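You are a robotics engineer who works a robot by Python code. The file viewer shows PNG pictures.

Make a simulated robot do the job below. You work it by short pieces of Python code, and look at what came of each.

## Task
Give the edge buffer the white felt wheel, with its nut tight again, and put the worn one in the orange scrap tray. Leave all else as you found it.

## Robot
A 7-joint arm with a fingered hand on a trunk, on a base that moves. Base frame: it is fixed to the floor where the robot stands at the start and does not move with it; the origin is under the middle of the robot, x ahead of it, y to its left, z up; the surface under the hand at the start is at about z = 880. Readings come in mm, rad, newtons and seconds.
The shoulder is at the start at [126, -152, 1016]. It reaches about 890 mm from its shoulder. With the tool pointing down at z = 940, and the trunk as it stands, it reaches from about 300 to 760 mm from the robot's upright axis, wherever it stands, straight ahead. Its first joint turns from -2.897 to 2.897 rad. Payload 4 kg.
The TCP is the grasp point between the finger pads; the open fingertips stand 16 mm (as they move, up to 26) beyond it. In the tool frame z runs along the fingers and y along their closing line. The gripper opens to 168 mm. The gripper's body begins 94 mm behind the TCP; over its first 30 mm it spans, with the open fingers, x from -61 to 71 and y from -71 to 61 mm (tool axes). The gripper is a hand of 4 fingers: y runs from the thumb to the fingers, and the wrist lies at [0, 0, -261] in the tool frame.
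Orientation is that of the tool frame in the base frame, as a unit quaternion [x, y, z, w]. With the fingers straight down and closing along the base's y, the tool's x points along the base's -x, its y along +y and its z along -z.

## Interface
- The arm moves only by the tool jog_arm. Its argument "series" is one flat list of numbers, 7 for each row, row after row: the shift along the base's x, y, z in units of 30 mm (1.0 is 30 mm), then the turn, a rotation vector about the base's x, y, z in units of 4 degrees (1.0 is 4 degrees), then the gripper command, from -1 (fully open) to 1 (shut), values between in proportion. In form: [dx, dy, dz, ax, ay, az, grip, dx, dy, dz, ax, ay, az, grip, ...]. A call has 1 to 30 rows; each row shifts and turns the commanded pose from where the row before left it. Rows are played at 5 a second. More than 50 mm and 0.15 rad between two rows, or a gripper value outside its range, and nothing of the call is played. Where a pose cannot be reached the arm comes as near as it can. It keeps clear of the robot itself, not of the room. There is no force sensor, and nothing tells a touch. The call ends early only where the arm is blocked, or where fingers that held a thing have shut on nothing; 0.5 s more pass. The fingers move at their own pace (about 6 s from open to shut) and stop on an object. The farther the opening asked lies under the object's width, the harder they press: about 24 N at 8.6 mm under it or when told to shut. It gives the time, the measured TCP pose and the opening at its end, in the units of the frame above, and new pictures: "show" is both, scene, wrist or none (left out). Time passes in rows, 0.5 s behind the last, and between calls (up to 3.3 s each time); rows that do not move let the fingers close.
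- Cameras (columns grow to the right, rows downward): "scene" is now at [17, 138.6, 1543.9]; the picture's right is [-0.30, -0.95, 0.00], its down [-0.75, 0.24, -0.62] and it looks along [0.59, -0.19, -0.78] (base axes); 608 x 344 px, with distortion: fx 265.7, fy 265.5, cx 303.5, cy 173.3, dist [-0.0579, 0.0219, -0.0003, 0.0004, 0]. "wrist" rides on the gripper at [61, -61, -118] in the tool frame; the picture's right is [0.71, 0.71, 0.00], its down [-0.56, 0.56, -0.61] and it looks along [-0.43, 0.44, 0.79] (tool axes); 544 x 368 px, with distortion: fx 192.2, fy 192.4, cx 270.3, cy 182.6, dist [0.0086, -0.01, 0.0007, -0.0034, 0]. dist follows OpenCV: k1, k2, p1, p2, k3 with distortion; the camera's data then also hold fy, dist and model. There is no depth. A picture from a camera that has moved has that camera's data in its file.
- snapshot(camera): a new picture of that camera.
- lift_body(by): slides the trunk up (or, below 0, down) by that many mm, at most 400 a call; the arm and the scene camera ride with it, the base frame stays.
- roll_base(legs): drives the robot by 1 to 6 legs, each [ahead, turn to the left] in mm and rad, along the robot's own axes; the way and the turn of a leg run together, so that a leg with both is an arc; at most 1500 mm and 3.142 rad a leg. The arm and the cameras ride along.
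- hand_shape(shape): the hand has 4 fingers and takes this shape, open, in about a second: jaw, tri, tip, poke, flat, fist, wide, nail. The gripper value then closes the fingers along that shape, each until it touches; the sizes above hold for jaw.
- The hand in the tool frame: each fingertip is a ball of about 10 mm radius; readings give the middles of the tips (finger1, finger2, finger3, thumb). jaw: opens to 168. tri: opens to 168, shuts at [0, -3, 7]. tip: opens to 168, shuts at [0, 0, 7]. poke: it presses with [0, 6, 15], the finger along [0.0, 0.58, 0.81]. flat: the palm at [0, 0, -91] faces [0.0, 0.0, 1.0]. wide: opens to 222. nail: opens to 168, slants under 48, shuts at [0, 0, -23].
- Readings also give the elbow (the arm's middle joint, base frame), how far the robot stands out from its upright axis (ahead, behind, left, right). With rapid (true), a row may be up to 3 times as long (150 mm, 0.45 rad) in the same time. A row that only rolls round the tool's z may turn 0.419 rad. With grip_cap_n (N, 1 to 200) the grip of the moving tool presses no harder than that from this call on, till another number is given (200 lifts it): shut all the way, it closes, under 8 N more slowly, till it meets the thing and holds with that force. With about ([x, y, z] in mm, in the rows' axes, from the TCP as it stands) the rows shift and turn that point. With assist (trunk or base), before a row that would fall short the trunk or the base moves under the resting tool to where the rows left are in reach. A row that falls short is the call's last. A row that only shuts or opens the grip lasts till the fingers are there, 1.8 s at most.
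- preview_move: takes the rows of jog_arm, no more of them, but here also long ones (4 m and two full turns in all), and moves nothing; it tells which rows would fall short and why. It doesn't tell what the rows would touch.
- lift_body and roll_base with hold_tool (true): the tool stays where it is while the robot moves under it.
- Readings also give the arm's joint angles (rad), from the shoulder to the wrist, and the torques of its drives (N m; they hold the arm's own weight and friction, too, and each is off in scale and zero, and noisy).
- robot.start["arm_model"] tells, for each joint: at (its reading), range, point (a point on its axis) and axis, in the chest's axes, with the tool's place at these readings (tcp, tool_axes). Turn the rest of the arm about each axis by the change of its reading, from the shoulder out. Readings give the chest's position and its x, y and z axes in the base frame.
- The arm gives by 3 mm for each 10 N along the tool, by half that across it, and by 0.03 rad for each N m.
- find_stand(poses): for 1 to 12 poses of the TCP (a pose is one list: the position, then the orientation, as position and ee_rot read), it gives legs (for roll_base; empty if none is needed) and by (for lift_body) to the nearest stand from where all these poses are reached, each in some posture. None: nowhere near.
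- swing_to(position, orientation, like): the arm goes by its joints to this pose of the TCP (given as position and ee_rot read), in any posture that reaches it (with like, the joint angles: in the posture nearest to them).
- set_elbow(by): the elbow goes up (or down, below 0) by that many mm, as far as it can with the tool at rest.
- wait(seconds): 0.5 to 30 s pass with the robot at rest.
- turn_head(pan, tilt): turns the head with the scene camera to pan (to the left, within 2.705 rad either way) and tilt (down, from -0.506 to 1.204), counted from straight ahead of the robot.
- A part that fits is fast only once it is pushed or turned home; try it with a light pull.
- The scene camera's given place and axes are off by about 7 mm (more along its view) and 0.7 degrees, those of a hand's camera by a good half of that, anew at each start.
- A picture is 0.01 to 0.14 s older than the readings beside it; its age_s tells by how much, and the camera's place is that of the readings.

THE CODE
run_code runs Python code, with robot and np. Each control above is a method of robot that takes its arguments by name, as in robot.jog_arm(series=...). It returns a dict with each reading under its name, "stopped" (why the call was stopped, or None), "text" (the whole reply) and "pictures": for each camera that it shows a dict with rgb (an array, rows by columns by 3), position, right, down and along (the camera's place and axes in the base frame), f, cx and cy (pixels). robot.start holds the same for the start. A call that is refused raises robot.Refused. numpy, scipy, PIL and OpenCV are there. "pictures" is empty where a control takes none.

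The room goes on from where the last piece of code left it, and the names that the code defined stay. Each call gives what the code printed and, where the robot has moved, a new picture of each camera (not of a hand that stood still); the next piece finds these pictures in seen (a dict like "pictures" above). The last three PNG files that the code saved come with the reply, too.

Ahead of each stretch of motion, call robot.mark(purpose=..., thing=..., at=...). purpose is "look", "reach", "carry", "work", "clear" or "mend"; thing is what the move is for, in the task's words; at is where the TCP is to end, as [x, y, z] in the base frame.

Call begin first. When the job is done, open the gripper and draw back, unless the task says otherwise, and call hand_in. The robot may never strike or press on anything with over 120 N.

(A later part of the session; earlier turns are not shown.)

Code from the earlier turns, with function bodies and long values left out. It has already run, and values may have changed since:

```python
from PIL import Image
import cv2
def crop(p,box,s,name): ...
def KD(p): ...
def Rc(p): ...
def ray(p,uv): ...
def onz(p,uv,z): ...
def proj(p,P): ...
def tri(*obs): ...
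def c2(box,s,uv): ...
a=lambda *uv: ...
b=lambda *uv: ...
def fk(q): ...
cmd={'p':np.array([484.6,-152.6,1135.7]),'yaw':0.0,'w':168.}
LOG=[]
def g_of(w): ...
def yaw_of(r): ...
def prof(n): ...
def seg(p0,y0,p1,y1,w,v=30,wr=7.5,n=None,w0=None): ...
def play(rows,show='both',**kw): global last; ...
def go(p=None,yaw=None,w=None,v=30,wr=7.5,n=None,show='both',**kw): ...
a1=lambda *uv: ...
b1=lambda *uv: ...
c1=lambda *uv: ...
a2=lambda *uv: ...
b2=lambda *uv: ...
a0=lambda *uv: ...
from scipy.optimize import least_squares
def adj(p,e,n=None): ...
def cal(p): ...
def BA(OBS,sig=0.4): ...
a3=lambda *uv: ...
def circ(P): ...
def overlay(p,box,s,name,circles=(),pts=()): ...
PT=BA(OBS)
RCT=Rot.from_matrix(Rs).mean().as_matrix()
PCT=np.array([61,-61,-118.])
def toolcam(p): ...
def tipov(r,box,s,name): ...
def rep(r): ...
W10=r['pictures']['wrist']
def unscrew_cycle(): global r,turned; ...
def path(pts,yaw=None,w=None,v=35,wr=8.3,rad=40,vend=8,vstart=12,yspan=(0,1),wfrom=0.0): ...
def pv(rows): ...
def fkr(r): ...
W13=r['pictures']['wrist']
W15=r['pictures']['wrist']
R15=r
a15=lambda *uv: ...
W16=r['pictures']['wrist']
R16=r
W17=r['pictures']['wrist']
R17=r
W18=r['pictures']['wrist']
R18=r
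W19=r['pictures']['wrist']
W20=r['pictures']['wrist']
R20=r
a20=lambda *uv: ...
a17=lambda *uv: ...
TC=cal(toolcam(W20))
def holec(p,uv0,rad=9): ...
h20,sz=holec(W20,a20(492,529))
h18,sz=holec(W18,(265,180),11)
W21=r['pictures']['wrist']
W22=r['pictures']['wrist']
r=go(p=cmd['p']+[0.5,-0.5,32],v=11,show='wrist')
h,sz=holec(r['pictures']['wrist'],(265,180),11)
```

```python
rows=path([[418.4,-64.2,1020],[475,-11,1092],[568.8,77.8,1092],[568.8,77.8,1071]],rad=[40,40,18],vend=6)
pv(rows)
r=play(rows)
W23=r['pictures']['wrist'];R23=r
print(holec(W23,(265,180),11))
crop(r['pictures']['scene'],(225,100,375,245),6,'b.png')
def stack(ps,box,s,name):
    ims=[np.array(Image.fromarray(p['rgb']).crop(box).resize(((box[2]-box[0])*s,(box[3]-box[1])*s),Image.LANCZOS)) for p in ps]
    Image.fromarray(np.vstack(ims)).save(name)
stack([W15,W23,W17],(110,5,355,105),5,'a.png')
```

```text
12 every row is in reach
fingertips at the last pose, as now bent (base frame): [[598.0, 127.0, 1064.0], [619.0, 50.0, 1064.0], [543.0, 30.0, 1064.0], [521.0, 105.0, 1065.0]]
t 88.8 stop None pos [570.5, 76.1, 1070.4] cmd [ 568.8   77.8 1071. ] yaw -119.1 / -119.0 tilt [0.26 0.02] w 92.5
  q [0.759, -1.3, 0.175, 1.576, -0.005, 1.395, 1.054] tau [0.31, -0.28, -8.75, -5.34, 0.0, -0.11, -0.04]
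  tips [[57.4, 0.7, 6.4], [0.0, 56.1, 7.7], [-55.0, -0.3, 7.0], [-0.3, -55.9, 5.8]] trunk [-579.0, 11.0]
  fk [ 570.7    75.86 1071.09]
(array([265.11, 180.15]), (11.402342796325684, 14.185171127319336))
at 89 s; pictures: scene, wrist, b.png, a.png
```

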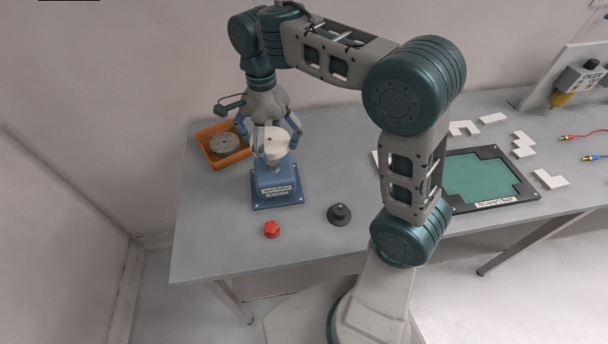

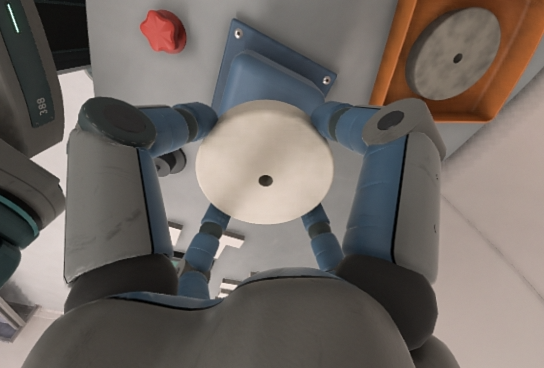

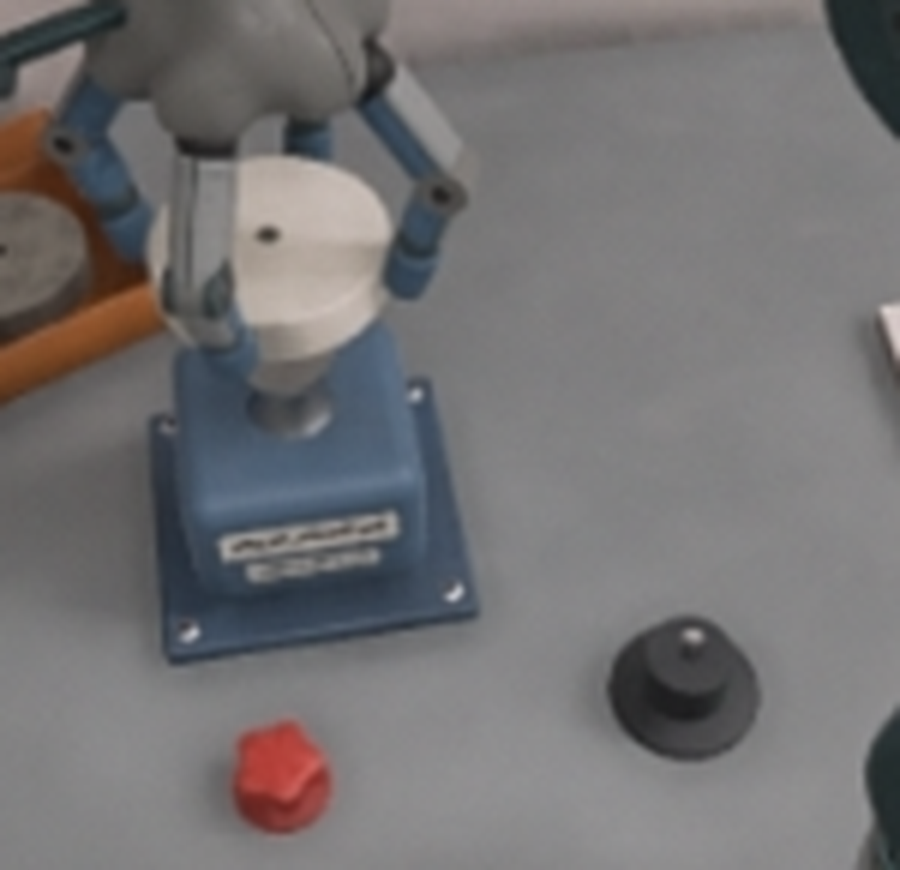

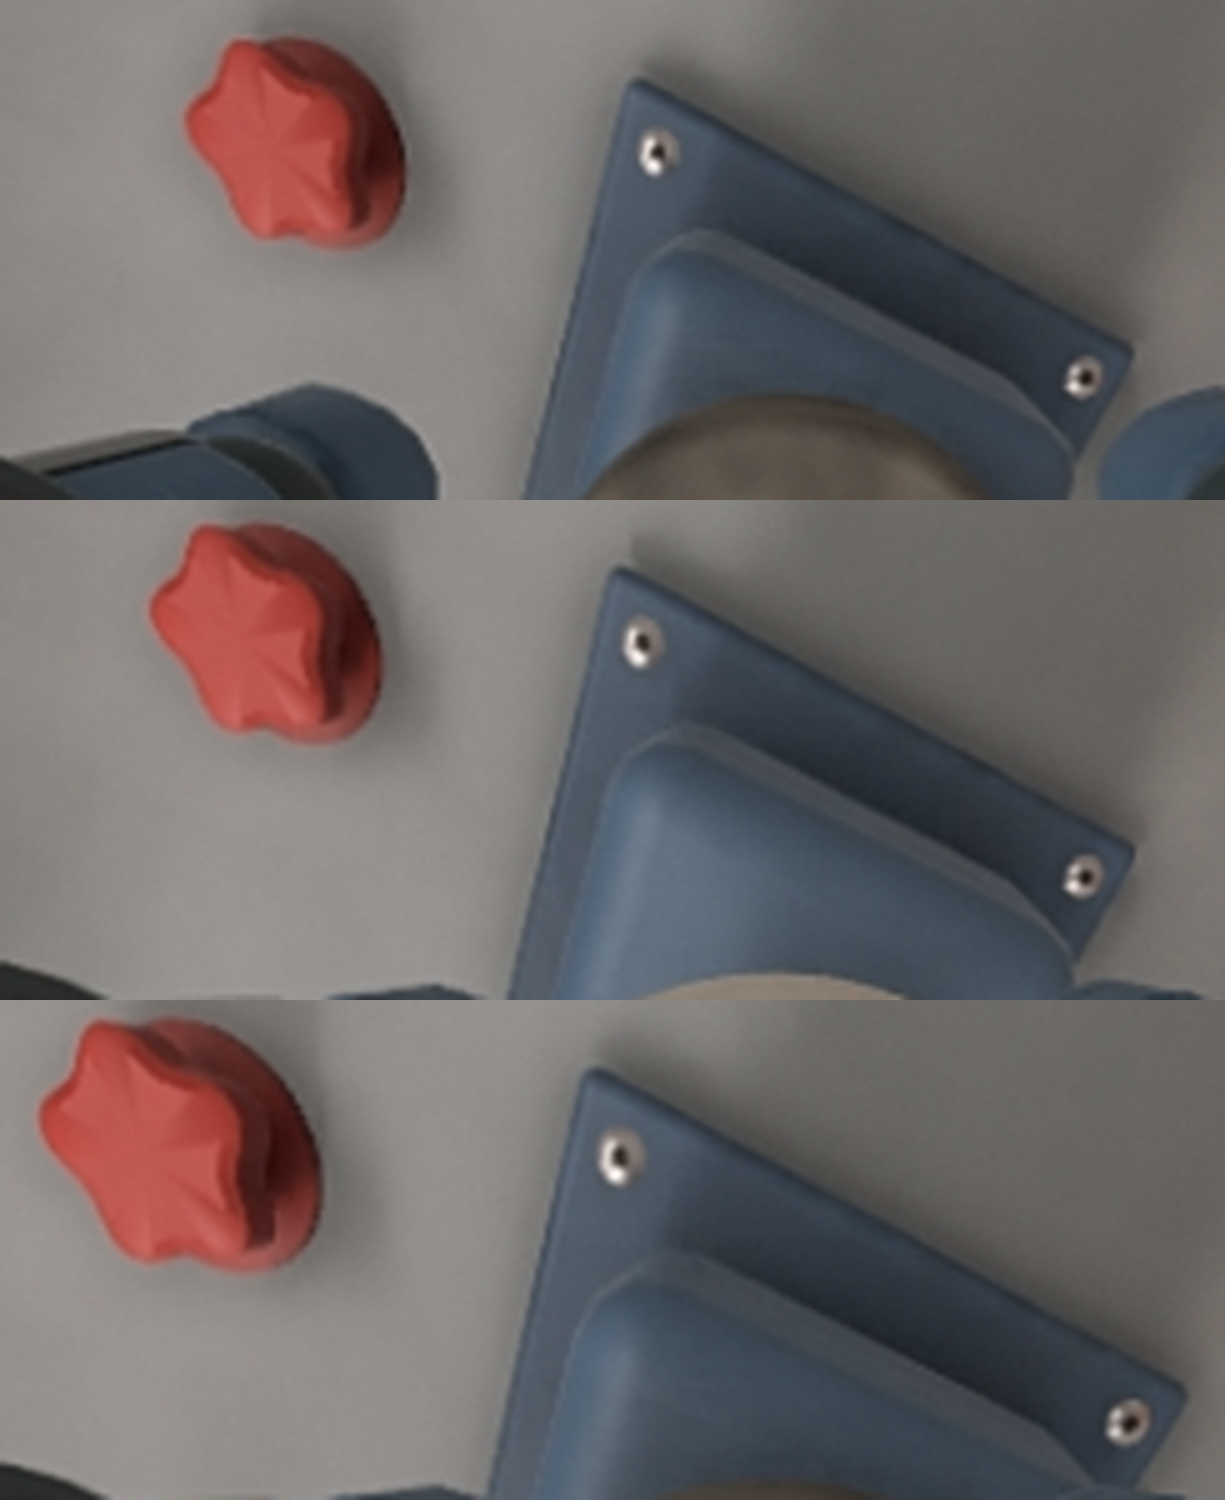

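```python
st=lambda k,u,v:c2((110,5),5,(u,v-500*k))
def darkc(p,uv):
    g=p['rgb'].astype(float).mean(2); u0,v0=int(round(uv[0])),int(round(uv[1]))
    sub=cv2.GaussianBlur(cv2.resize(g[v0-5:v0+6,u0-5:u0+6],None,fx=10,fy=10,interpolation=cv2.INTER_CUBIC),(0,0),6)
    s=sub[37:73,37:73]; j,i=np.unravel_index(s.argmin(),s.shape); return np.array([u0-5+(i+37.5)/10-.5,v0-5+(j+37.5)/10-.5])
def vispos(r):
    p=r['pictures']['wrist']; P=fkr(r); R=fk(r['joint angles'])[1]; u,s,vt=np.linalg.svd(R); R=u@vt
    q=dict(p); Rw=R@RCT; q.update(position=P+R@PCT,right=Rw[:,0],down=Rw[:,1],along=Rw[:,2]); q=cal(q)
    out=[]
    for k in ('FL','BL'):
        uv=darkc(p,darkc(p,proj(q,PT[k])[0])); out.append(onz(q,uv,891)[:2])
    return P,np.degrees(R[:2,2]),out,q
for rr,k,uv in ((R15,0,(273,147)),(R16,2,None),(R17,2,(147,1152)),(R18,0,None),(R23,1,(240,634))):
    P,t,o,q=vispos(rr); print(P,t,o,onz(q,st(k,*uv),909.5) if uv else '')
```

```text
[ 568.26   77.7  1079.73] [-0.02  0.09] [array([514.35, 150.22]), array([641.72, 133.69])] [428.39 126.42 909.5 ]
[ 569.16   77.93 1026.9 ] [-0.09 -0.01] [array([513.32, 149.15]), array([640.77, 132.52])] 
[ 569.2    78.29 1026.61] [-0.06  0.05] [array([513.3 , 149.57]), array([641.1 , 132.97])] [427.57 125.73 909.5 ]
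[ 569.54   77.28 1080.63] [-0.06  0.05] [array([513.06, 149.51]), array([640.38, 132.84])] 
[ 570.7    75.86 1071.09] [-0.24 -0.09] [array([513.1 , 149.05]), array([640.5 , 132.21])] [426.5  125.66 909.5 ]
at 89 s; pictures: none, as the robot has not moved
```

```python
r=go(p=cmd['p']+[-2.5,1.6,-4],n=2,show='wrist')
print(vispos(r)[:3])
```

```text
t 89.6 stop None pos [568.0, 79.1, 1064.7] cmd [ 566.3   79.4 1067. ] yaw -119.1 / -119.0 tilt [ 0.16 -0.04] w 92.5
  q [0.761, -1.314, 0.169, 1.597, -0.005, 1.375, 1.063] tau [0.21, -0.25, -8.24, -5.53, -0.04, -0.05, 0.03]
  tips [[57.4, 0.7, 6.4], [0.0, 56.1, 7.7], [-55.0, -0.3, 7.0], [-0.3, -55.9, 5.8]] trunk [-579.0, 11.0]
  fk [ 567.74   79.16 1067.24]
(array([ 567.74,   79.16, 1067.24]), array([0.  , 0.06]), [array([513.36, 150.1 ]), array([641.62, 133.54])])
at 90 s; pictures: scene, wrist
```

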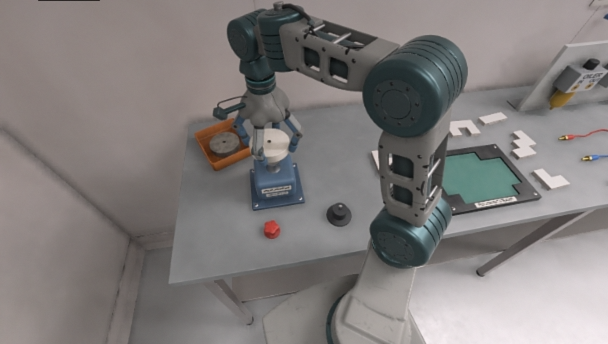

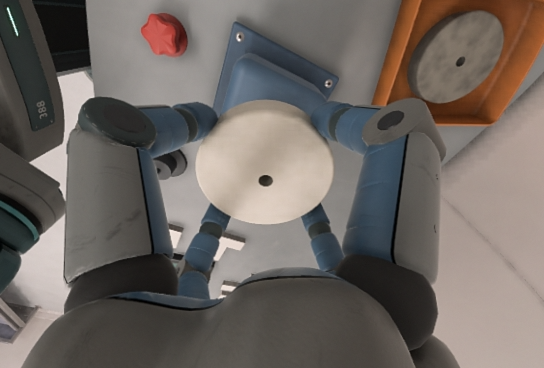

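```python
g=g_of(cmd['w'])
r=play([[0.8/30,-0.4/30,-2/30,0,0,0,g],[0,0,-2.5/30,0,0,0,g],[0,0,-2.5/30,0,0,0,g],[0,0,-2/30,0,0,0,g]],show='wrist')
print(vispos(r)[:3],holec(r['pictures']['wrist'],(265,180),11))
```

```text
t 90.6 stop None pos [566.7, 78.7, 1064.6] cmd [ 567.1   79.  1058. ] yaw -119.1 / -119.0 tilt [-0.3  -0.17] w 92.7
  q [0.761, -1.316, 0.169, 1.604, 0.003, 1.363, 1.058] tau [-0.27, -0.63, -3.71, -1.32, -0.02, -0.16, -0.1]
  tips [[57.4, 0.7, 6.4], [0.0, 56.1, 7.7], [-55.0, -0.3, 7.0], [-0.3, -55.9, 5.8]] trunk [-579.0, 11.0]
  fk [ 568.87   79.53 1065.23]
(array([ 568.87,   79.53, 1065.23]), array([0.29, 0.14]), [array([514.35, 150.14]), array([642.15, 133.54])]) (array([265.09, 180.58]), (11.289376258850098, 14.1769437789917))
at 91 s; pictures: scene, wrist
```

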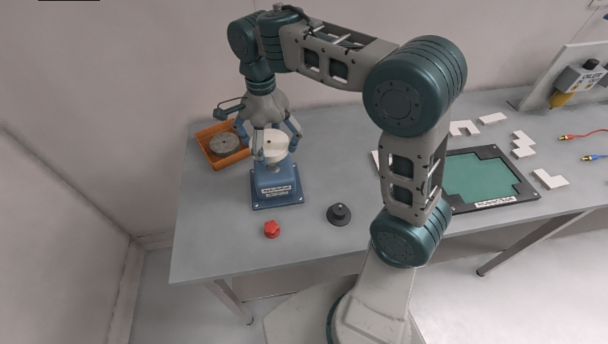

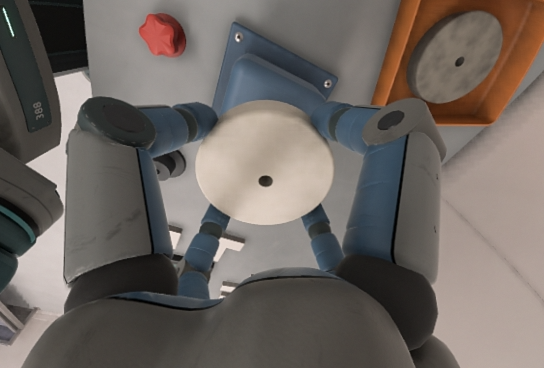

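```python
R25=r; R24=LOG[-2][1]
def toolpose(r):
    R=fk(r['joint angles'])[1]; u,s,vt=np.linalg.svd(R); return fkr(r),u@vt
def camfrom(p,P,R):
    q=dict(p); Rw=R@RCT; q.update(position=P+R@PCT,right=Rw[:,0],down=Rw[:,1],along=Rw[:,2]); return cal(q)
RS=[R15,R16,R17,R18,R23,R24,R25]
# hand-picked static features in W15 with rough heights; tracked by warping through the rough poses
F=[((241.5,35),891),((326.7,80.3),891),((237,21),888),((336,74.5),888),((158,13.5),908),((148,29),908),((163,52),908),((250,52),975),
   ((245,239),890),((212,241),890),((50,106),880),((21,18),880),((97,66),880),((483,119),921),((459,28),884)]
from scipy.ndimage import map_coordinates
def gray(p): return np.log(p['rgb'].astype(float).mean(2)+10)
def track(ra,rb,uv,z,h=5):
    pa,pb=ra['pictures']['wrist'],rb['pictures']['wrist']; qa=camfrom(pa,*toolpose(ra)); qb=camfrom(pb,*toolpose(rb))
    G=np.array([(uv[0]+i,uv[1]+j) for j in np.arange(-h,h+.1,1) for i in np.arange(-h,h+.1,1)])
    X=np.array([onz(qa,g_,z) for g_ in G]); U=proj(qb,X); c=proj(qb,onz(qa,uv,z))[0]
    A=map_coordinates(gray(pa),G[:,::-1].T,order=3); A=(A-A.mean())/A.std(); from scipy.ndimage import spline_filter; gb=spline_filter(gray(pb))
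    def f(d):
        B=map_coordinates(gb,(U+d)[:,::-1].T,order=3,prefilter=False); return (B-B.mean())/B.std()-A
    s=least_squares(f,[0,0],diff_step=None); return c+s.x,s.x,1-s.cost/len(A)
for uv,z in F:
    print(uv,z,' '.join('%5.2f,%5.2f(%.2f)'%(*d,c) for _,d,c in [track(R15,rb,uv,z) for rb in RS[1:]]))
for rr,uv in ((R15,a15(503,658)),(R16,a17(534,678)),(R17,a17(533,681))):
    q=camfrom(rr['pictures']['wrist'],*toolpose(rr)); print([onz(q,uv,z) for z in (1043,1044.5,1046)])
for rr in RS:
    P,R=toolpose(rr); print(P,'hole bottom',P+R@np.array([-0.57,0.55,20.5]))
```

```text
(241.5, 35) 891 -0.93, 0.88(0.98) -0.88, 0.43(0.98) -1.07, 0.38(0.98) -1.18, 0.91(0.98) -0.80,-0.11(0.98)  0.02, 0.11(0.99)
(326.7, 80.3) 891 -1.04, 0.60(0.87) -0.67, 0.41(0.98) -1.06, 0.27(0.98) -1.19, 0.93(0.99) -0.08, 0.05(0.98)  0.34, 0.09(0.98)
(237, 21) 888 -0.85, 0.93(0.99) -0.93, 0.41(0.99) -1.00, 0.62(0.99) -1.36, 1.03(0.99) -0.87,-0.09(0.99) -0.07, 0.14(0.99)
(336, 74.5) 888 -1.02, 0.09(0.92) -0.50, 0.43(0.99) -0.91, 0.62(0.98) -1.12, 1.04(0.99) -0.01, 0.09(0.99)  0.41, 0.10(0.99)
(158, 13.5) 908 -0.86, 1.15(0.97) -0.94, 0.78(0.98) -0.84, 0.70(0.99) -1.35, 0.90(0.98) -1.16, 0.24(0.99) -0.05, 0.41(0.99)
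(148, 29) 908 -0.79, 0.75(0.99) -0.91, 0.46(0.99) -0.83, 0.44(1.00) -1.59, 0.79(0.99) -1.32, 0.25(0.99) -0.31, 0.43(0.99)
(163, 52) 908 -0.55, 0.68(0.99) -0.67, 0.39(0.98) -0.75, 0.34(0.99) -1.42, 0.75(0.99) -1.01, 0.18(0.99) -0.04, 0.38(0.99)
(250, 52) 975  0.79,-0.29(0.87)  1.29,-0.66(0.86) -0.36, 0.74(0.98)  0.10, 1.54(0.95) -0.73,-0.57(0.97)  0.38,-0.35(0.94)
(245, 239) 890 -0.47, 0.74(0.99) -0.26, 0.63(1.00) -0.50, 0.16(0.99) -0.91, 0.72(0.99) -0.04, 0.57(0.99)  0.35, 0.43(0.99)
(212, 241) 890  1.83,-0.45(0.98)  4.17, 0.97(0.98)  6.76,-3.79(0.98)  4.43, 7.38(0.97)  4.54, 5.19(0.97)  4.11, 7.20(0.98)
(50, 106) 880  0.71, 0.17(0.61) -1.70, 1.24(0.89) -0.64, 0.56(0.99) -1.05, 0.56(0.97)  0.05, 0.75(0.97) -0.13, 0.77(0.98)
code43:19: RuntimeWarning: invalid value encountered in divide
  B=map_coordinates(gb,(U+d)[:,::-1].T,order=3,prefilter=False); return (B-B.mean())/B.std()-A
Traceback (most recent call last):
  File "code43", line 22, in <module>
    print(uv,z,' '.join('%5.2f,%5.2f(%.2f)'%(*d,c) for _,d,c in [track(R15,rb,uv,z) for rb in RS[1:]]))
                                                                 ~~~~~^^^^^^^^^^^^^
  File "code43", line 20, in track
    s=least_squares(f,[0,0],diff_step=None); return c+s.x,s.x,1-s.cost/len(A)
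ValueError: Residuals are not finite in the initial point.
at 91 s; pictures: none, as the robot has not moved
```

```python
F=F[:7]+[F[8],F[10]]
def fitposes(RS,extra):
    obs=[]
    for j,(uv,z) in enumerate(F):
        obs.append((0,j,np.array(uv)))
        for i,rb in enumerate(RS[1:],1):
            try: u,d,c=track(R15,rb,uv,z)
            except Exception: continue
            if c>0.965 and np.abs(d).max()<3: obs.append((i,j,u))
    nF=len(F)+1
    obs+=[(i,len(F),np.array(uv)) for i,uv in extra]
    q0=camfrom(W15,*toolpose(R15))
    X0=np.array([onz(q0,uv,z) for uv,z in F]+[[568.5,78,1044.5]]); n=len(RS)
    def pose(r,dq):
        p,R,_=fk(np.array(r['joint angles'])+dq*1e-3); u,s,vt=np.linalg.svd(R); return p+[75,0,1095.7],u@vt
    def f(x):
        X=x[7*n:].reshape(-1,3); res=[x[:7*n]/1.0]; cams=[]
        for i,r_ in enumerate(RS):
            P,R=pose(r_,x[7*i:7*i+7]); cams.append(camfrom(W15,P,R)); res.append((P-r_['position'])/1.0)
        for i,j,u in obs: res.append((proj(cams[i],X[j])[0]-u)/0.12)
        return np.concatenate(res)
    s=least_squares(f,np.r_[np.zeros(7*n),X0.ravel()],loss='soft_l1',f_scale=2); x=s.x
    print('cost',s.cost,len(obs)); X=x[7*n:].reshape(-1,3)
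    return X,[pose(r_,x[7*i:7*i+7]) for i,r_ in enumerate(RS)]
def brightc(p,uv0,rad=7):
    g=p['rgb'].astype(float).mean(2); u0,v0=int(round(uv0[0])),int(round(uv0[1]))
    sub=cv2.resize(g[v0-rad:v0+rad+1,u0-rad:u0+rad+1],None,fx=8,fy=8,interpolation=cv2.INTER_CUBIC); c0=len(sub)//2
    m=(sub>sub[c0-8:c0+8,c0-8:c0+8].mean()*0.80).astype(np.uint8); m=cv2.morphologyEx(m,cv2.MORPH_OPEN,cv2.getStructuringElement(cv2.MORPH_ELLIPSE,(25,25)))
    nl,lab=cv2.connectedComponents(m); yy,xx=np.nonzero(lab==lab[c0,c0]); return np.array([u0-rad+(xx.mean()+.5)/8-.5,v0-rad+(yy.mean()+.5)/8-.5])
EX=[(0,brightc(W15,a15(503,658))),(1,brightc(W16,a17(534,678))),(2,brightc(W17,a17(533,681)))]
print(EX,a15(503,658),a17(534,678))
X,PS=fitposes(RS,EX); TIP=X[-1]; print('tip',TIP)
for P,R in PS: print(P,np.degrees(R[:2,2]),'white hole - tip',P+R@np.array([-0.57,0.55,20.5])-TIP)
```

```text
[(0, array([266.6, 153.6])), (1, array([263.63, 192.71])), (2, array([263.47, 193.27]))] (266.42857142857144, 153.57142857142856) (263.5833333333333, 192.58333333333331)
cost 43.664574990409214 62
tip [ 568.13   79.19 1048.19]
[ 567.91   77.23 1079.85] [-0.08  0.06] white hole - tip [-0.05 -2.71 11.15]
[ 569.1    78.19 1027.45] [-0.04  0.03] white hole - tip [  1.15  -1.76 -41.24]
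[ 569.17   78.22 1026.93] [-0.05  0.05] white hole - tip [  1.22  -1.72 -41.77]
[ 569.76   77.37 1081.08] [0.01 0.09] white hole - tip [ 1.83 -2.56 12.39]
[ 571.2    76.51 1070.74] [-0.19 -0.05] white hole - tip [ 3.2  -3.47  2.04]
[ 568.01   78.81 1066.16] [-0.11 -0.01] white hole - tip [ 0.04 -1.15 -2.53]
[ 568.31   79.13 1064.62] [0.2  0.07] white hole - tip [ 0.45 -0.81 -4.07]
at 91 s; pictures: none, as the robot has not moved
```

```python
robot.mark(purpose="work",thing="the white felt wheel",at=[568.6,77.8,1027])
r=play([[0.1/30,-0.6/30,5.5/30,0,0,0,g],[0.2/30,-1.0/30,0,0,0,0,g],[0,0,-2/30,0,0,0,g],[0,0,-2/30,0,0,0,g]],show='wrist')
R26=r
print(vispos(r)[:3],holec(r['pictures']['wrist'],(265,180),11))
```

```text
t 91.6 stop None pos [567.1, 78.6, 1064.7] cmd [ 567.4   77.4 1059.5] yaw -119.1 / -119.0 tilt [-0.2  -0.12] w 92.5
  q [0.759, -1.311, 0.171, 1.602, -0.002, 1.367, 1.058] tau [0.31, -0.02, -4.26, -2.21, 0.27, -0.64, -0.13]
  tips [[57.4, 0.7, 6.4], [0.0, 56.1, 7.7], [-55.0, -0.3, 7.0], [-0.3, -55.9, 5.8]] trunk [-579.0, 11.0]
  fk [ 568.88   79.1  1065.07]
(array([ 568.88,   79.1 , 1065.07]), array([0.07, 0.07]), [array([513.63, 149.61]), array([641.34, 133.12])]) (array([264.86, 180.46]), (11.27707576751709, 14.19222354888916))
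at 92 s; pictures: scene, wrist
```

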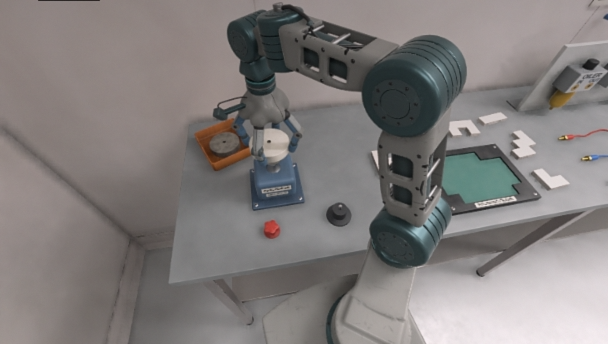

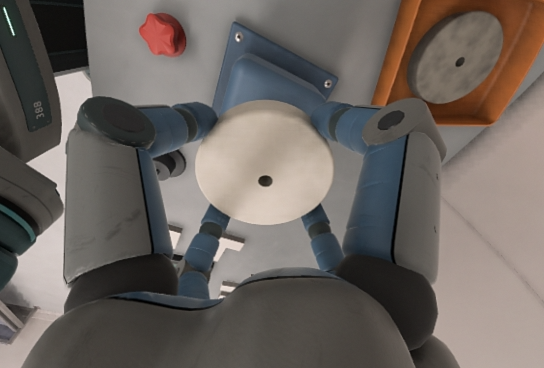

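```python
RS=[R15,R16,R17,R18,R23,R24,R25,R26]
X,PS=fitposes(RS,EX)
def tipz(PS,z=1045.0): return np.mean([onz(camfrom(W15,*PS[i]),uv,z) for i,uv in EX],0)
TIP=tipz(PS); print(TIP,[onz(camfrom(W15,*PS[i]),uv,1045) for i,uv in EX])
print('worn hole at R17',PS[2][0]+PS[2][1]@np.array([-0.75,0.35,-4]))
for P,R in PS: print(P,np.degrees(R[:2,2]),P+R@np.array([-0.57,0.55,21])-TIP)
S26=seen['scene']; S20=R20['pictures']['scene']
def edgefit(p,c,rad,angs,span=5,q=None,sign=None):
    q=q or cal(p); im=p['rgb'].astype(float); pts=[]
    for an in np.radians(angs):
        rr=np.linspace(rad-span,rad+span,81); Pw=np.array(c)+np.c_[rr*np.cos(an),rr*np.sin(an),0*rr]; U=proj(q,Pw)
        v=np.array([map_coordinates(im[...,k],U[:,::-1].T,order=3) for k in range(3)]); gr=np.linalg.norm(np.gradient(v,axis=1),axis=0)
        pts.append(Pw[gr.argmax()])
    return pts
overlay(S20,(250,135,300,185),20,'a.png',[([568.5,78.5,1005.8],22),([568.5,78.5,1045],5)])
overlay(S26,(245,120,300,175),18,'b.png',[([568.5,78.5,1005.8],22),([568.5,78.5,1069.5],5.2),([568.5,78.5,1069.5],50)])
stack([W16,W17,W18,R26['pictures']['wrist']],(245,170,285,200),12,'c.png')
```

```text
cost 52.93636635539619 71
[ 568.68   76.8  1045.  ] [array([ 568.51,   77.42, 1045.  ]), array([ 568.77,   76.52, 1045.  ]), array([ 568.76,   76.46, 1045.  ])]
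worn hole at R17 [ 569.1    77.38 1030.93]
[ 567.9    77.21 1079.87] [-0.08  0.06] [-0.6  -0.33 13.87]
[ 569.08   78.18 1027.46] [-0.04  0.03] [  0.59   0.63 -38.54]
[ 569.15   78.21 1026.93] [-0.05  0.05] [  0.66   0.67 -39.07]
[ 569.75   77.35 1081.12] [0.01 0.1 ] [ 1.27 -0.18 15.12]
[ 571.2    76.51 1070.8 ] [-0.2  -0.06] [ 2.65 -1.08  4.8 ]
[ 568.02   78.8  1066.22] [-0.12 -0.02] [-0.5   1.23  0.21]
[ 568.32   79.13 1064.66] [0.19 0.07] [-0.08  1.59 -1.34]
[ 568.71   79.03 1064.72] [0.04 0.05] [ 0.25  1.48 -1.28]
at 92 s; pictures: a.png, b.png, c.png
```

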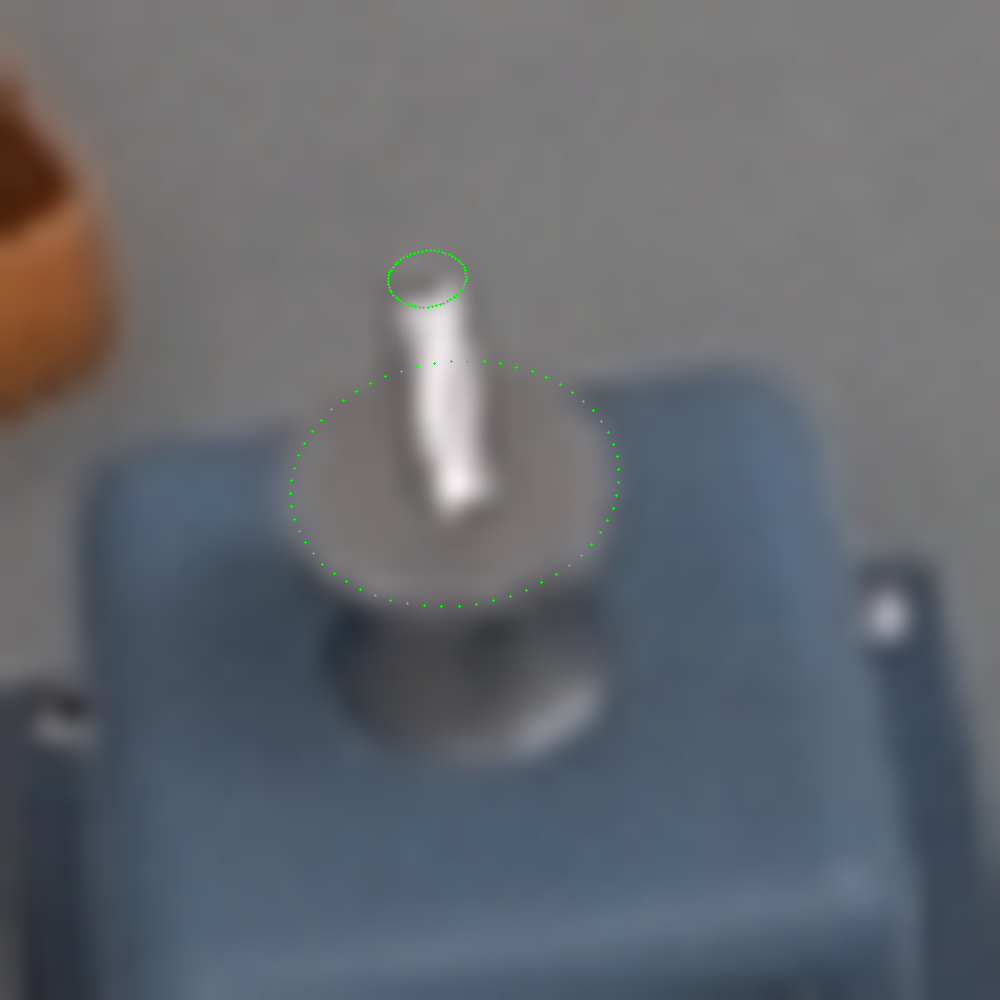

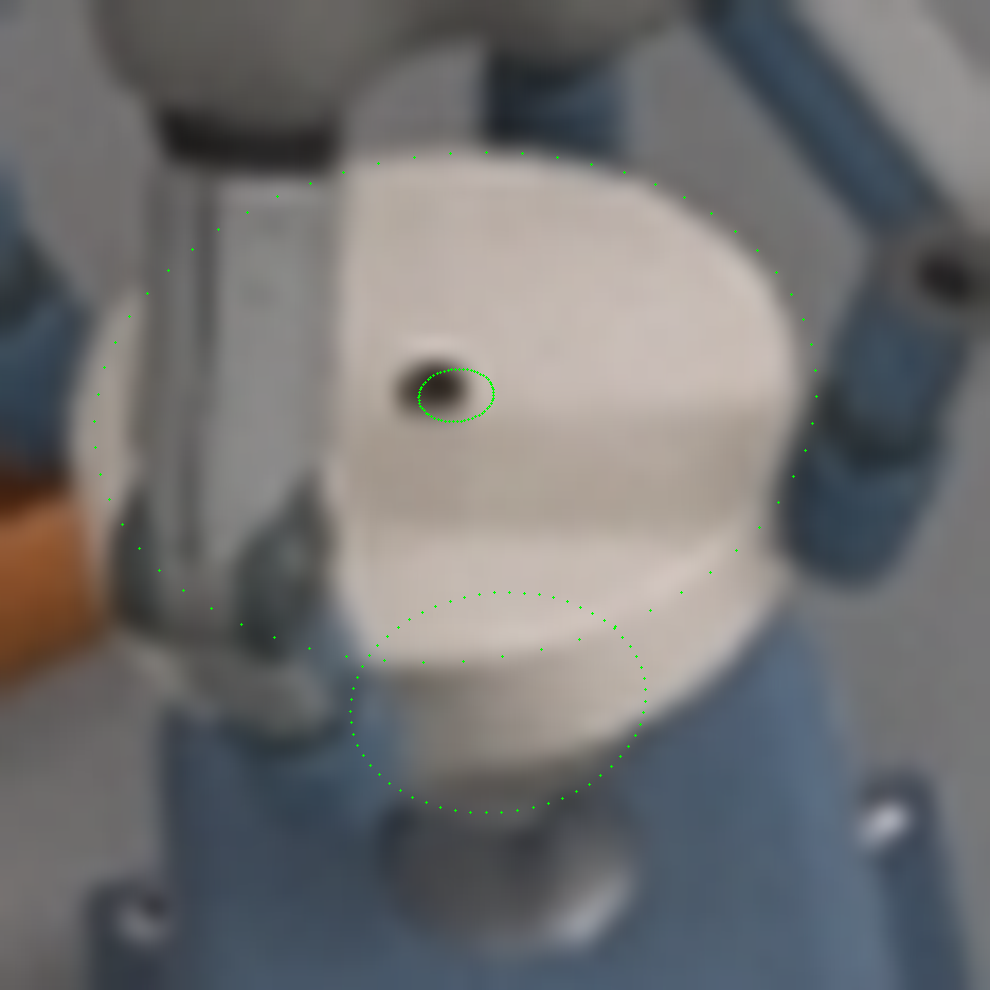

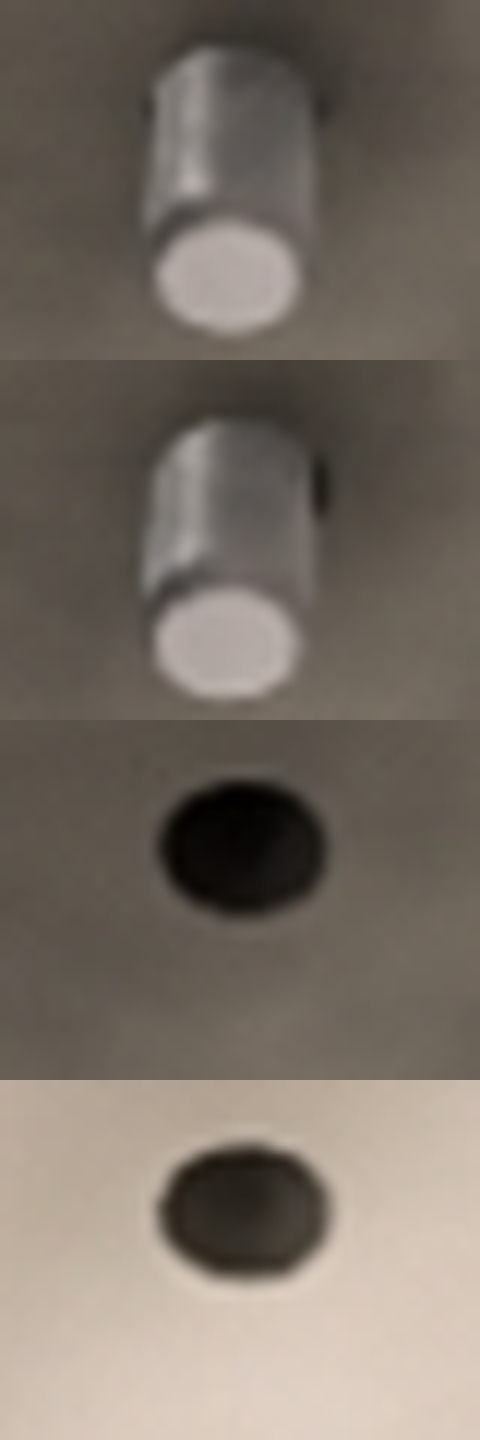

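```python
robot.mark(purpose="mend",thing="the white felt wheel",at=[568.5,77.6,1066])
r=play([[-0.5/30,0.2/30,5/30,0,0,0,g],[0,0,3.5/30,0,0,0,g]])
R27=r
def report(rs):
    X,PS=fitposes([R15,R16,R17,R18,R24]+rs,EX); T=tipz(PS)+[0,0.25,0]
    for P,R in PS[4:]: print(P,np.degrees(R[:2,2]),'hole-tip',P+R@np.array([-0.57,0.55,21])-T)
report([R26,R27]); print(holec(r['pictures']['wrist'],(265,180),11))
```

```text
t 92.5 stop None pos [568.3, 78.4, 1067.0] cmd [ 566.9   77.6 1068. ] yaw -119.1 / -119.0 tilt [ 0.06 -0.1 ] w 92.5
  q [0.756, -1.304, 0.166, 1.597, -0.005, 1.382, 1.061] tau [-0.55, -0.13, -8.08, -5.61, 0.01, -0.08, -0.03]
  tips [[57.4, 0.7, 6.4], [0.0, 56.1, 7.7], [-55.0, -0.3, 7.0], [-0.3, -55.9, 5.8]] trunk [-579.0, 11.0]
  fk [ 567.79   77.28 1068.35]
cost 43.198275461043906 62
[ 567.97   78.8  1066.15] [-0.12 -0.02] hole-tip [-0.5   0.93  0.15]
[ 568.65   79.02 1064.66] [0.04 0.05] hole-tip [ 0.24  1.17 -1.34]
[ 568.38   78.02 1068.07] [-0.13 -0.01] hole-tip [-0.1   0.16  2.07]
(array([264.92, 180.17]), (11.409663200378418, 14.111533164978027))
at 92 s; pictures: scene, wrist
```

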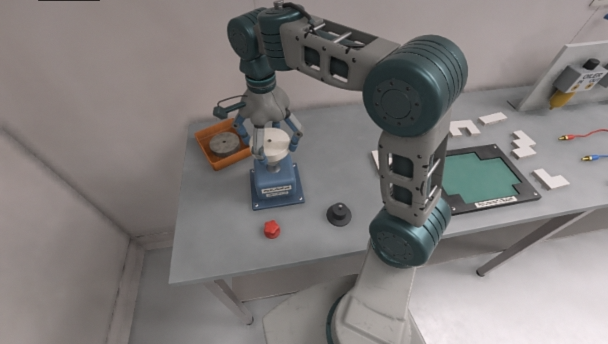

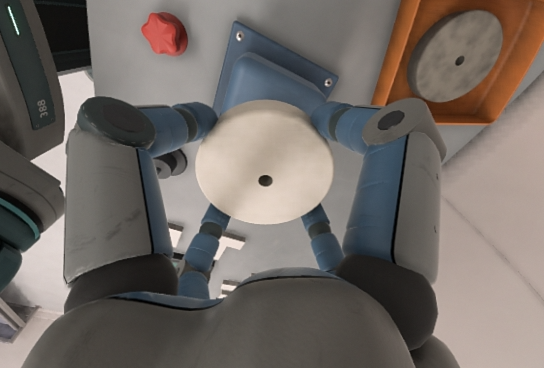

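```python
robot.mark(purpose="carry",thing="the white felt wheel",at=[568.5,77.6,1027])
r=play([[0,-0.5/30,-1.5/30,0,0,0,g],[0,0,-2/30,0,0,0,g],[0,0,-2.5/30,0,0,0,g],[0,0,-2.5/30,0,0,0,g]])
R28=r; report([R27,R28]); print(holec(r['pictures']['wrist'],(265,180),11))
```

```text
t 93.8 stop None pos [569.9, 78.0, 1058.5] cmd [ 566.9   77.1 1059.5] yaw -119.1 / -119.0 tilt [ 0.06 -0.1 ] w 92.5
  q [0.761, -1.307, 0.173, 1.616, -0.005, 1.354, 1.058] tau [-0.62, 0.28, -8.07, -5.78, -0.02, 0.11, -0.02]
  tips [[57.4, 0.7, 6.4], [0.0, 56.1, 7.7], [-55.0, -0.3, 7.0], [-0.3, -55.9, 5.8]] trunk [-579.0, 11.0]
  fk [ 569.03   76.96 1060.3 ]
cost 35.98343694656878 62
[ 567.95   78.82 1066.25] [-0.1  -0.01] hole-tip [-0.55  1.02  0.25]
[ 568.36   78.04 1068.15] [-0.11 -0.01] hole-tip [-0.14  0.25  2.15]
[ 569.17   77.15 1059.48] [-0.12  0.  ] hole-tip [ 0.67 -0.64 -6.52]
(array([264.92, 180.16]), (11.4449462890625, 14.128959655761719))
at 94 s; pictures: scene, wrist
```

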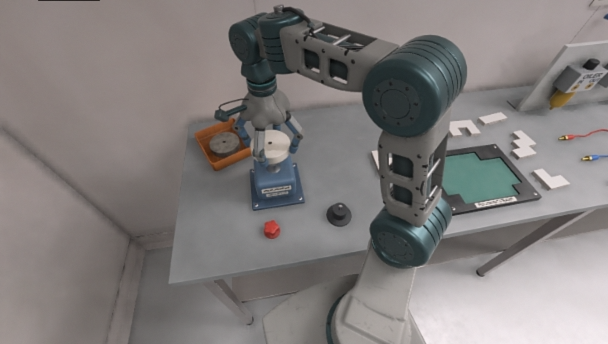

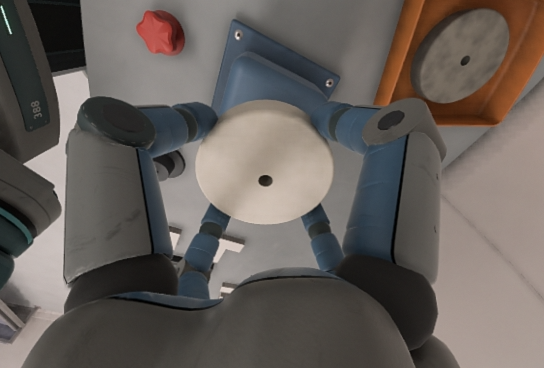

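```python
r=go(p=[566.9,77.4,1023.5],v=7)
R29=r; crop(r['pictures']['wrist'],(175,80,365,250),6,'a.png'); stack([W17,r['pictures']['wrist']],(245,170,285,200),12,'c.png')
```

```text
t 95.7 stop None pos [567.8, 77.2, 1023.8] cmd [ 566.9   77.4 1023.5] yaw -119.1 / -119.0 tilt [-0.1  -0.06] w 92.6
  q [0.782, -1.332, 0.201, 1.7, 0.003, 1.239, 1.054] tau [-0.94, -0.24, -7.18, -4.13, 0.12, 0.0, -0.15]
  tips [[57.4, 0.7, 6.4], [0.0, 56.1, 7.7], [-55.0, -0.3, 7.0], [-0.3, -55.9, 5.8]] trunk [-579.0, 11.0]
  fk [ 568.99   76.32 1025.99]
at 96 s; pictures: scene, wrist, a.png, c.png
```

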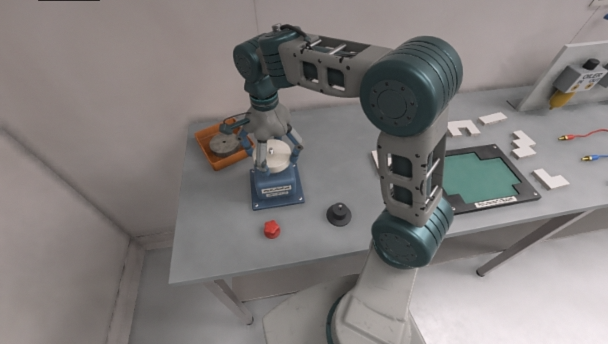

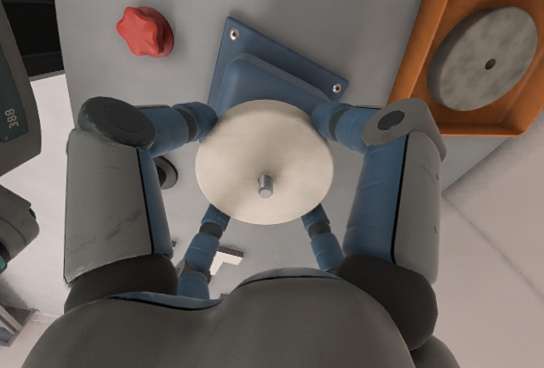

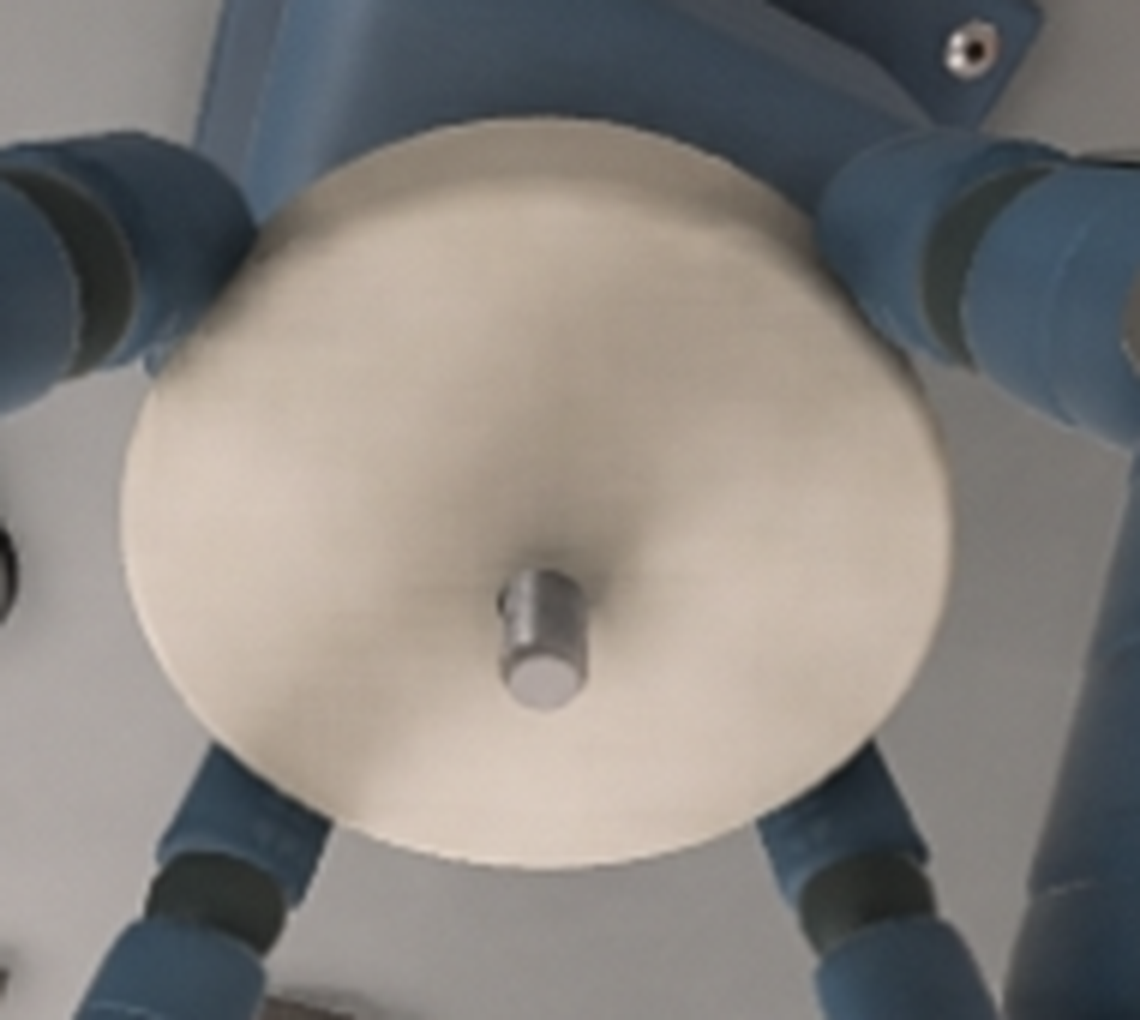

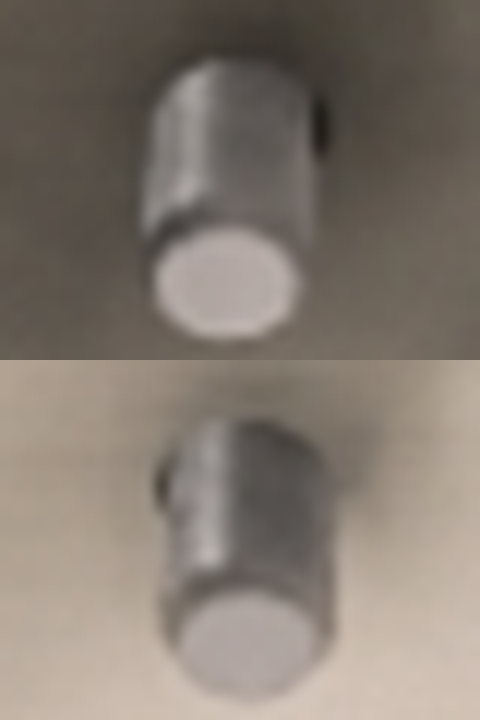

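```python
robot.mark(purpose="clear",thing="the white felt wheel",at=[567,77.5,1075])
r=play([[0,0,2.5/30,0,0,0,g_of(118)],[0,0,0,0,0,0,g_of(118)]],show=None)
robot.mark(purpose="reach",thing="the nut",at=[427,125,903.5])
rows=path([[566.9,77.4,1095],[427,125,1095],[427,125,935]],yaw=22,w=58,rad=[25,55],wfrom=0.17,yspan=(0.04,1),vend=12)
pv(rows)
r=play(rows); R30=r; W30=r['pictures']['wrist']
crop(W30,(205,100,325,220),8,'a.png')
```

```text
t 96.6 stop None pos [567.8, 77.3, 1023.6] cmd [ 566.9   77.4 1026. ] yaw -119.1 / -119.0 tilt [0.1  0.06] w 116.9
  q [0.78, -1.33, 0.201, 1.7, -0.002, 1.241, 1.058] tau [-0.05, 0.1, -8.2, -5.36, -0.06, 0.03, 0.01]
  tips [[68.0, -0.2, 6.2], [-0.4, 67.9, 7.0], [-68.2, 0.7, 6.9], [0.2, -68.9, 5.8]] trunk [-579.0, 11.0]
  fk [ 568.36   76.97 1025.99]
19 every row is in reach
fingertips at the last pose, as now bent (base frame): [[365.0, 100.0, 928.0], [403.0, 188.0, 928.0], [491.0, 150.0, 928.0], [454.0, 61.0, 929.0]]
t 100.9 stop None pos [428.6, 123.4, 935.6] cmd [427. 125. 935.] yaw 22.1 / 22.0 tilt [ 0.13 -0.09] w 57.2
  q [0.703, -1.648, 0.035, 2.244, -0.003, 0.862, -1.011] tau [-0.25, -0.36, -6.29, -4.4, 0.17, 0.04, -0.01]
  tips [[39.4, 0.8, 6.8], [0.6, 37.6, 6.3], [-38.3, 0.0, 7.1], [-0.3, -37.6, 6.8]] trunk [-579.0, 11.0]
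  fk [428.73 125.08 936.85]
at 101 s; pictures: scene, wrist, a.png
```

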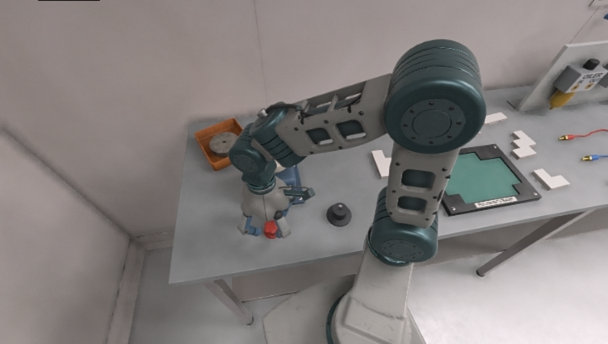

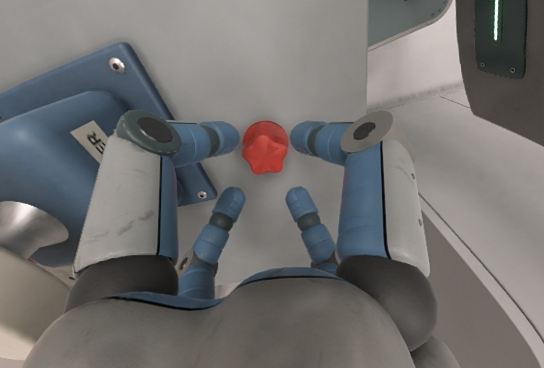

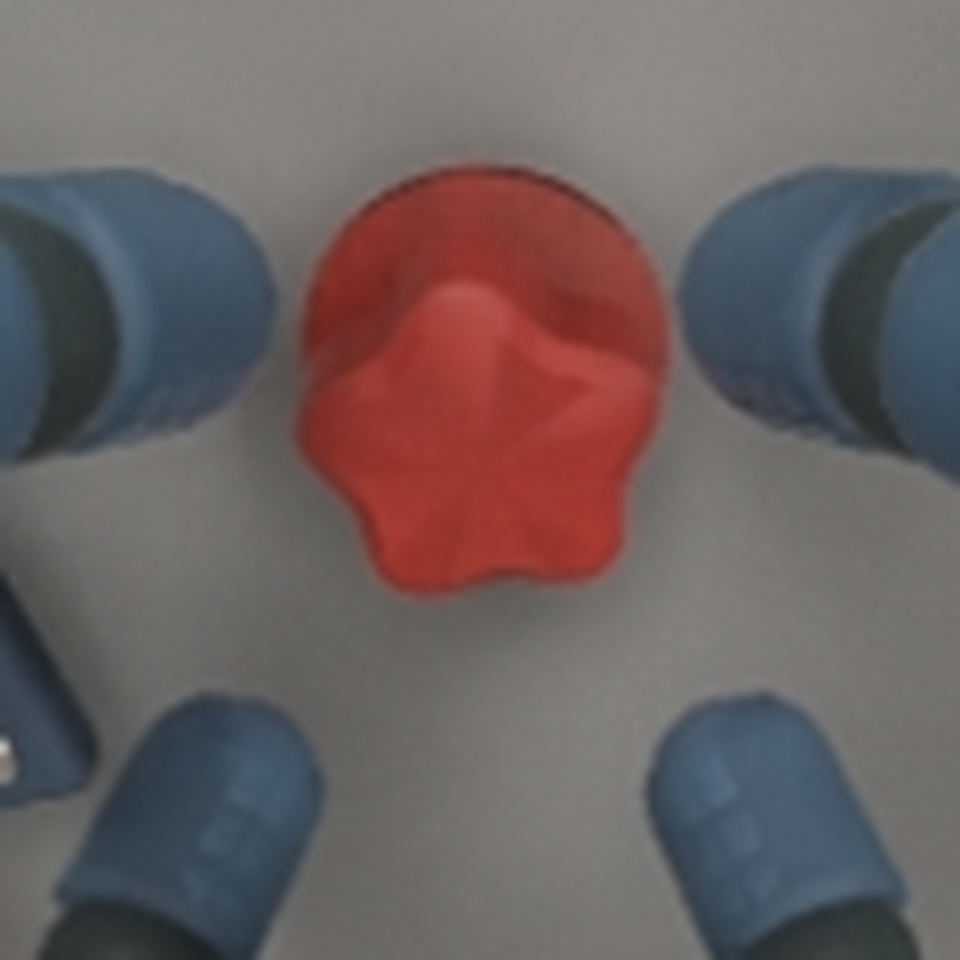

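```python
o=onz(TC,c2((205,100),8,(486,472)),936.3-910); print(o)
P,R=toolpose(r); d=R@np.array([o[0],o[1],0]); print(d)
d=np.clip(d,-2,2)
rows=seg(cmd['p'],cmd['yaw'],[427+d[0],125+d[1],903],22,54,v=12)+[[0,0,0,0,0,0,1]]
r=play(rows); R31=r; W31=r['pictures']['wrist']
stack([W10,W13,W31],(225,125,305,210),5,'a.png')
```

```text
[-0.32 -0.16 26.3 ]
[ 0.36 -0.03 -0.  ]
t 103.5 stop None pos [429.1, 123.3, 902.6] cmd [427.36 124.97 903.  ] yaw 21.8 / 22.0 tilt [0.11 0.02] w 34.3
  q [0.806, -1.742, 0.168, 2.222, -0.002, 0.752, -1.014] tau [-0.16, 0.12, -7.19, -4.3, 0.11, 0.03, -0.05]
  tips [[23.9, 0.5, 5.2], [0.0, 26.1, 6.5], [-27.4, -0.1, 6.5], [0.5, -22.5, 5.2]] trunk [-579.0, 11.0]
  fk [428.07 122.93 902.85]
at 104 s; pictures: scene, wrist, a.png
```

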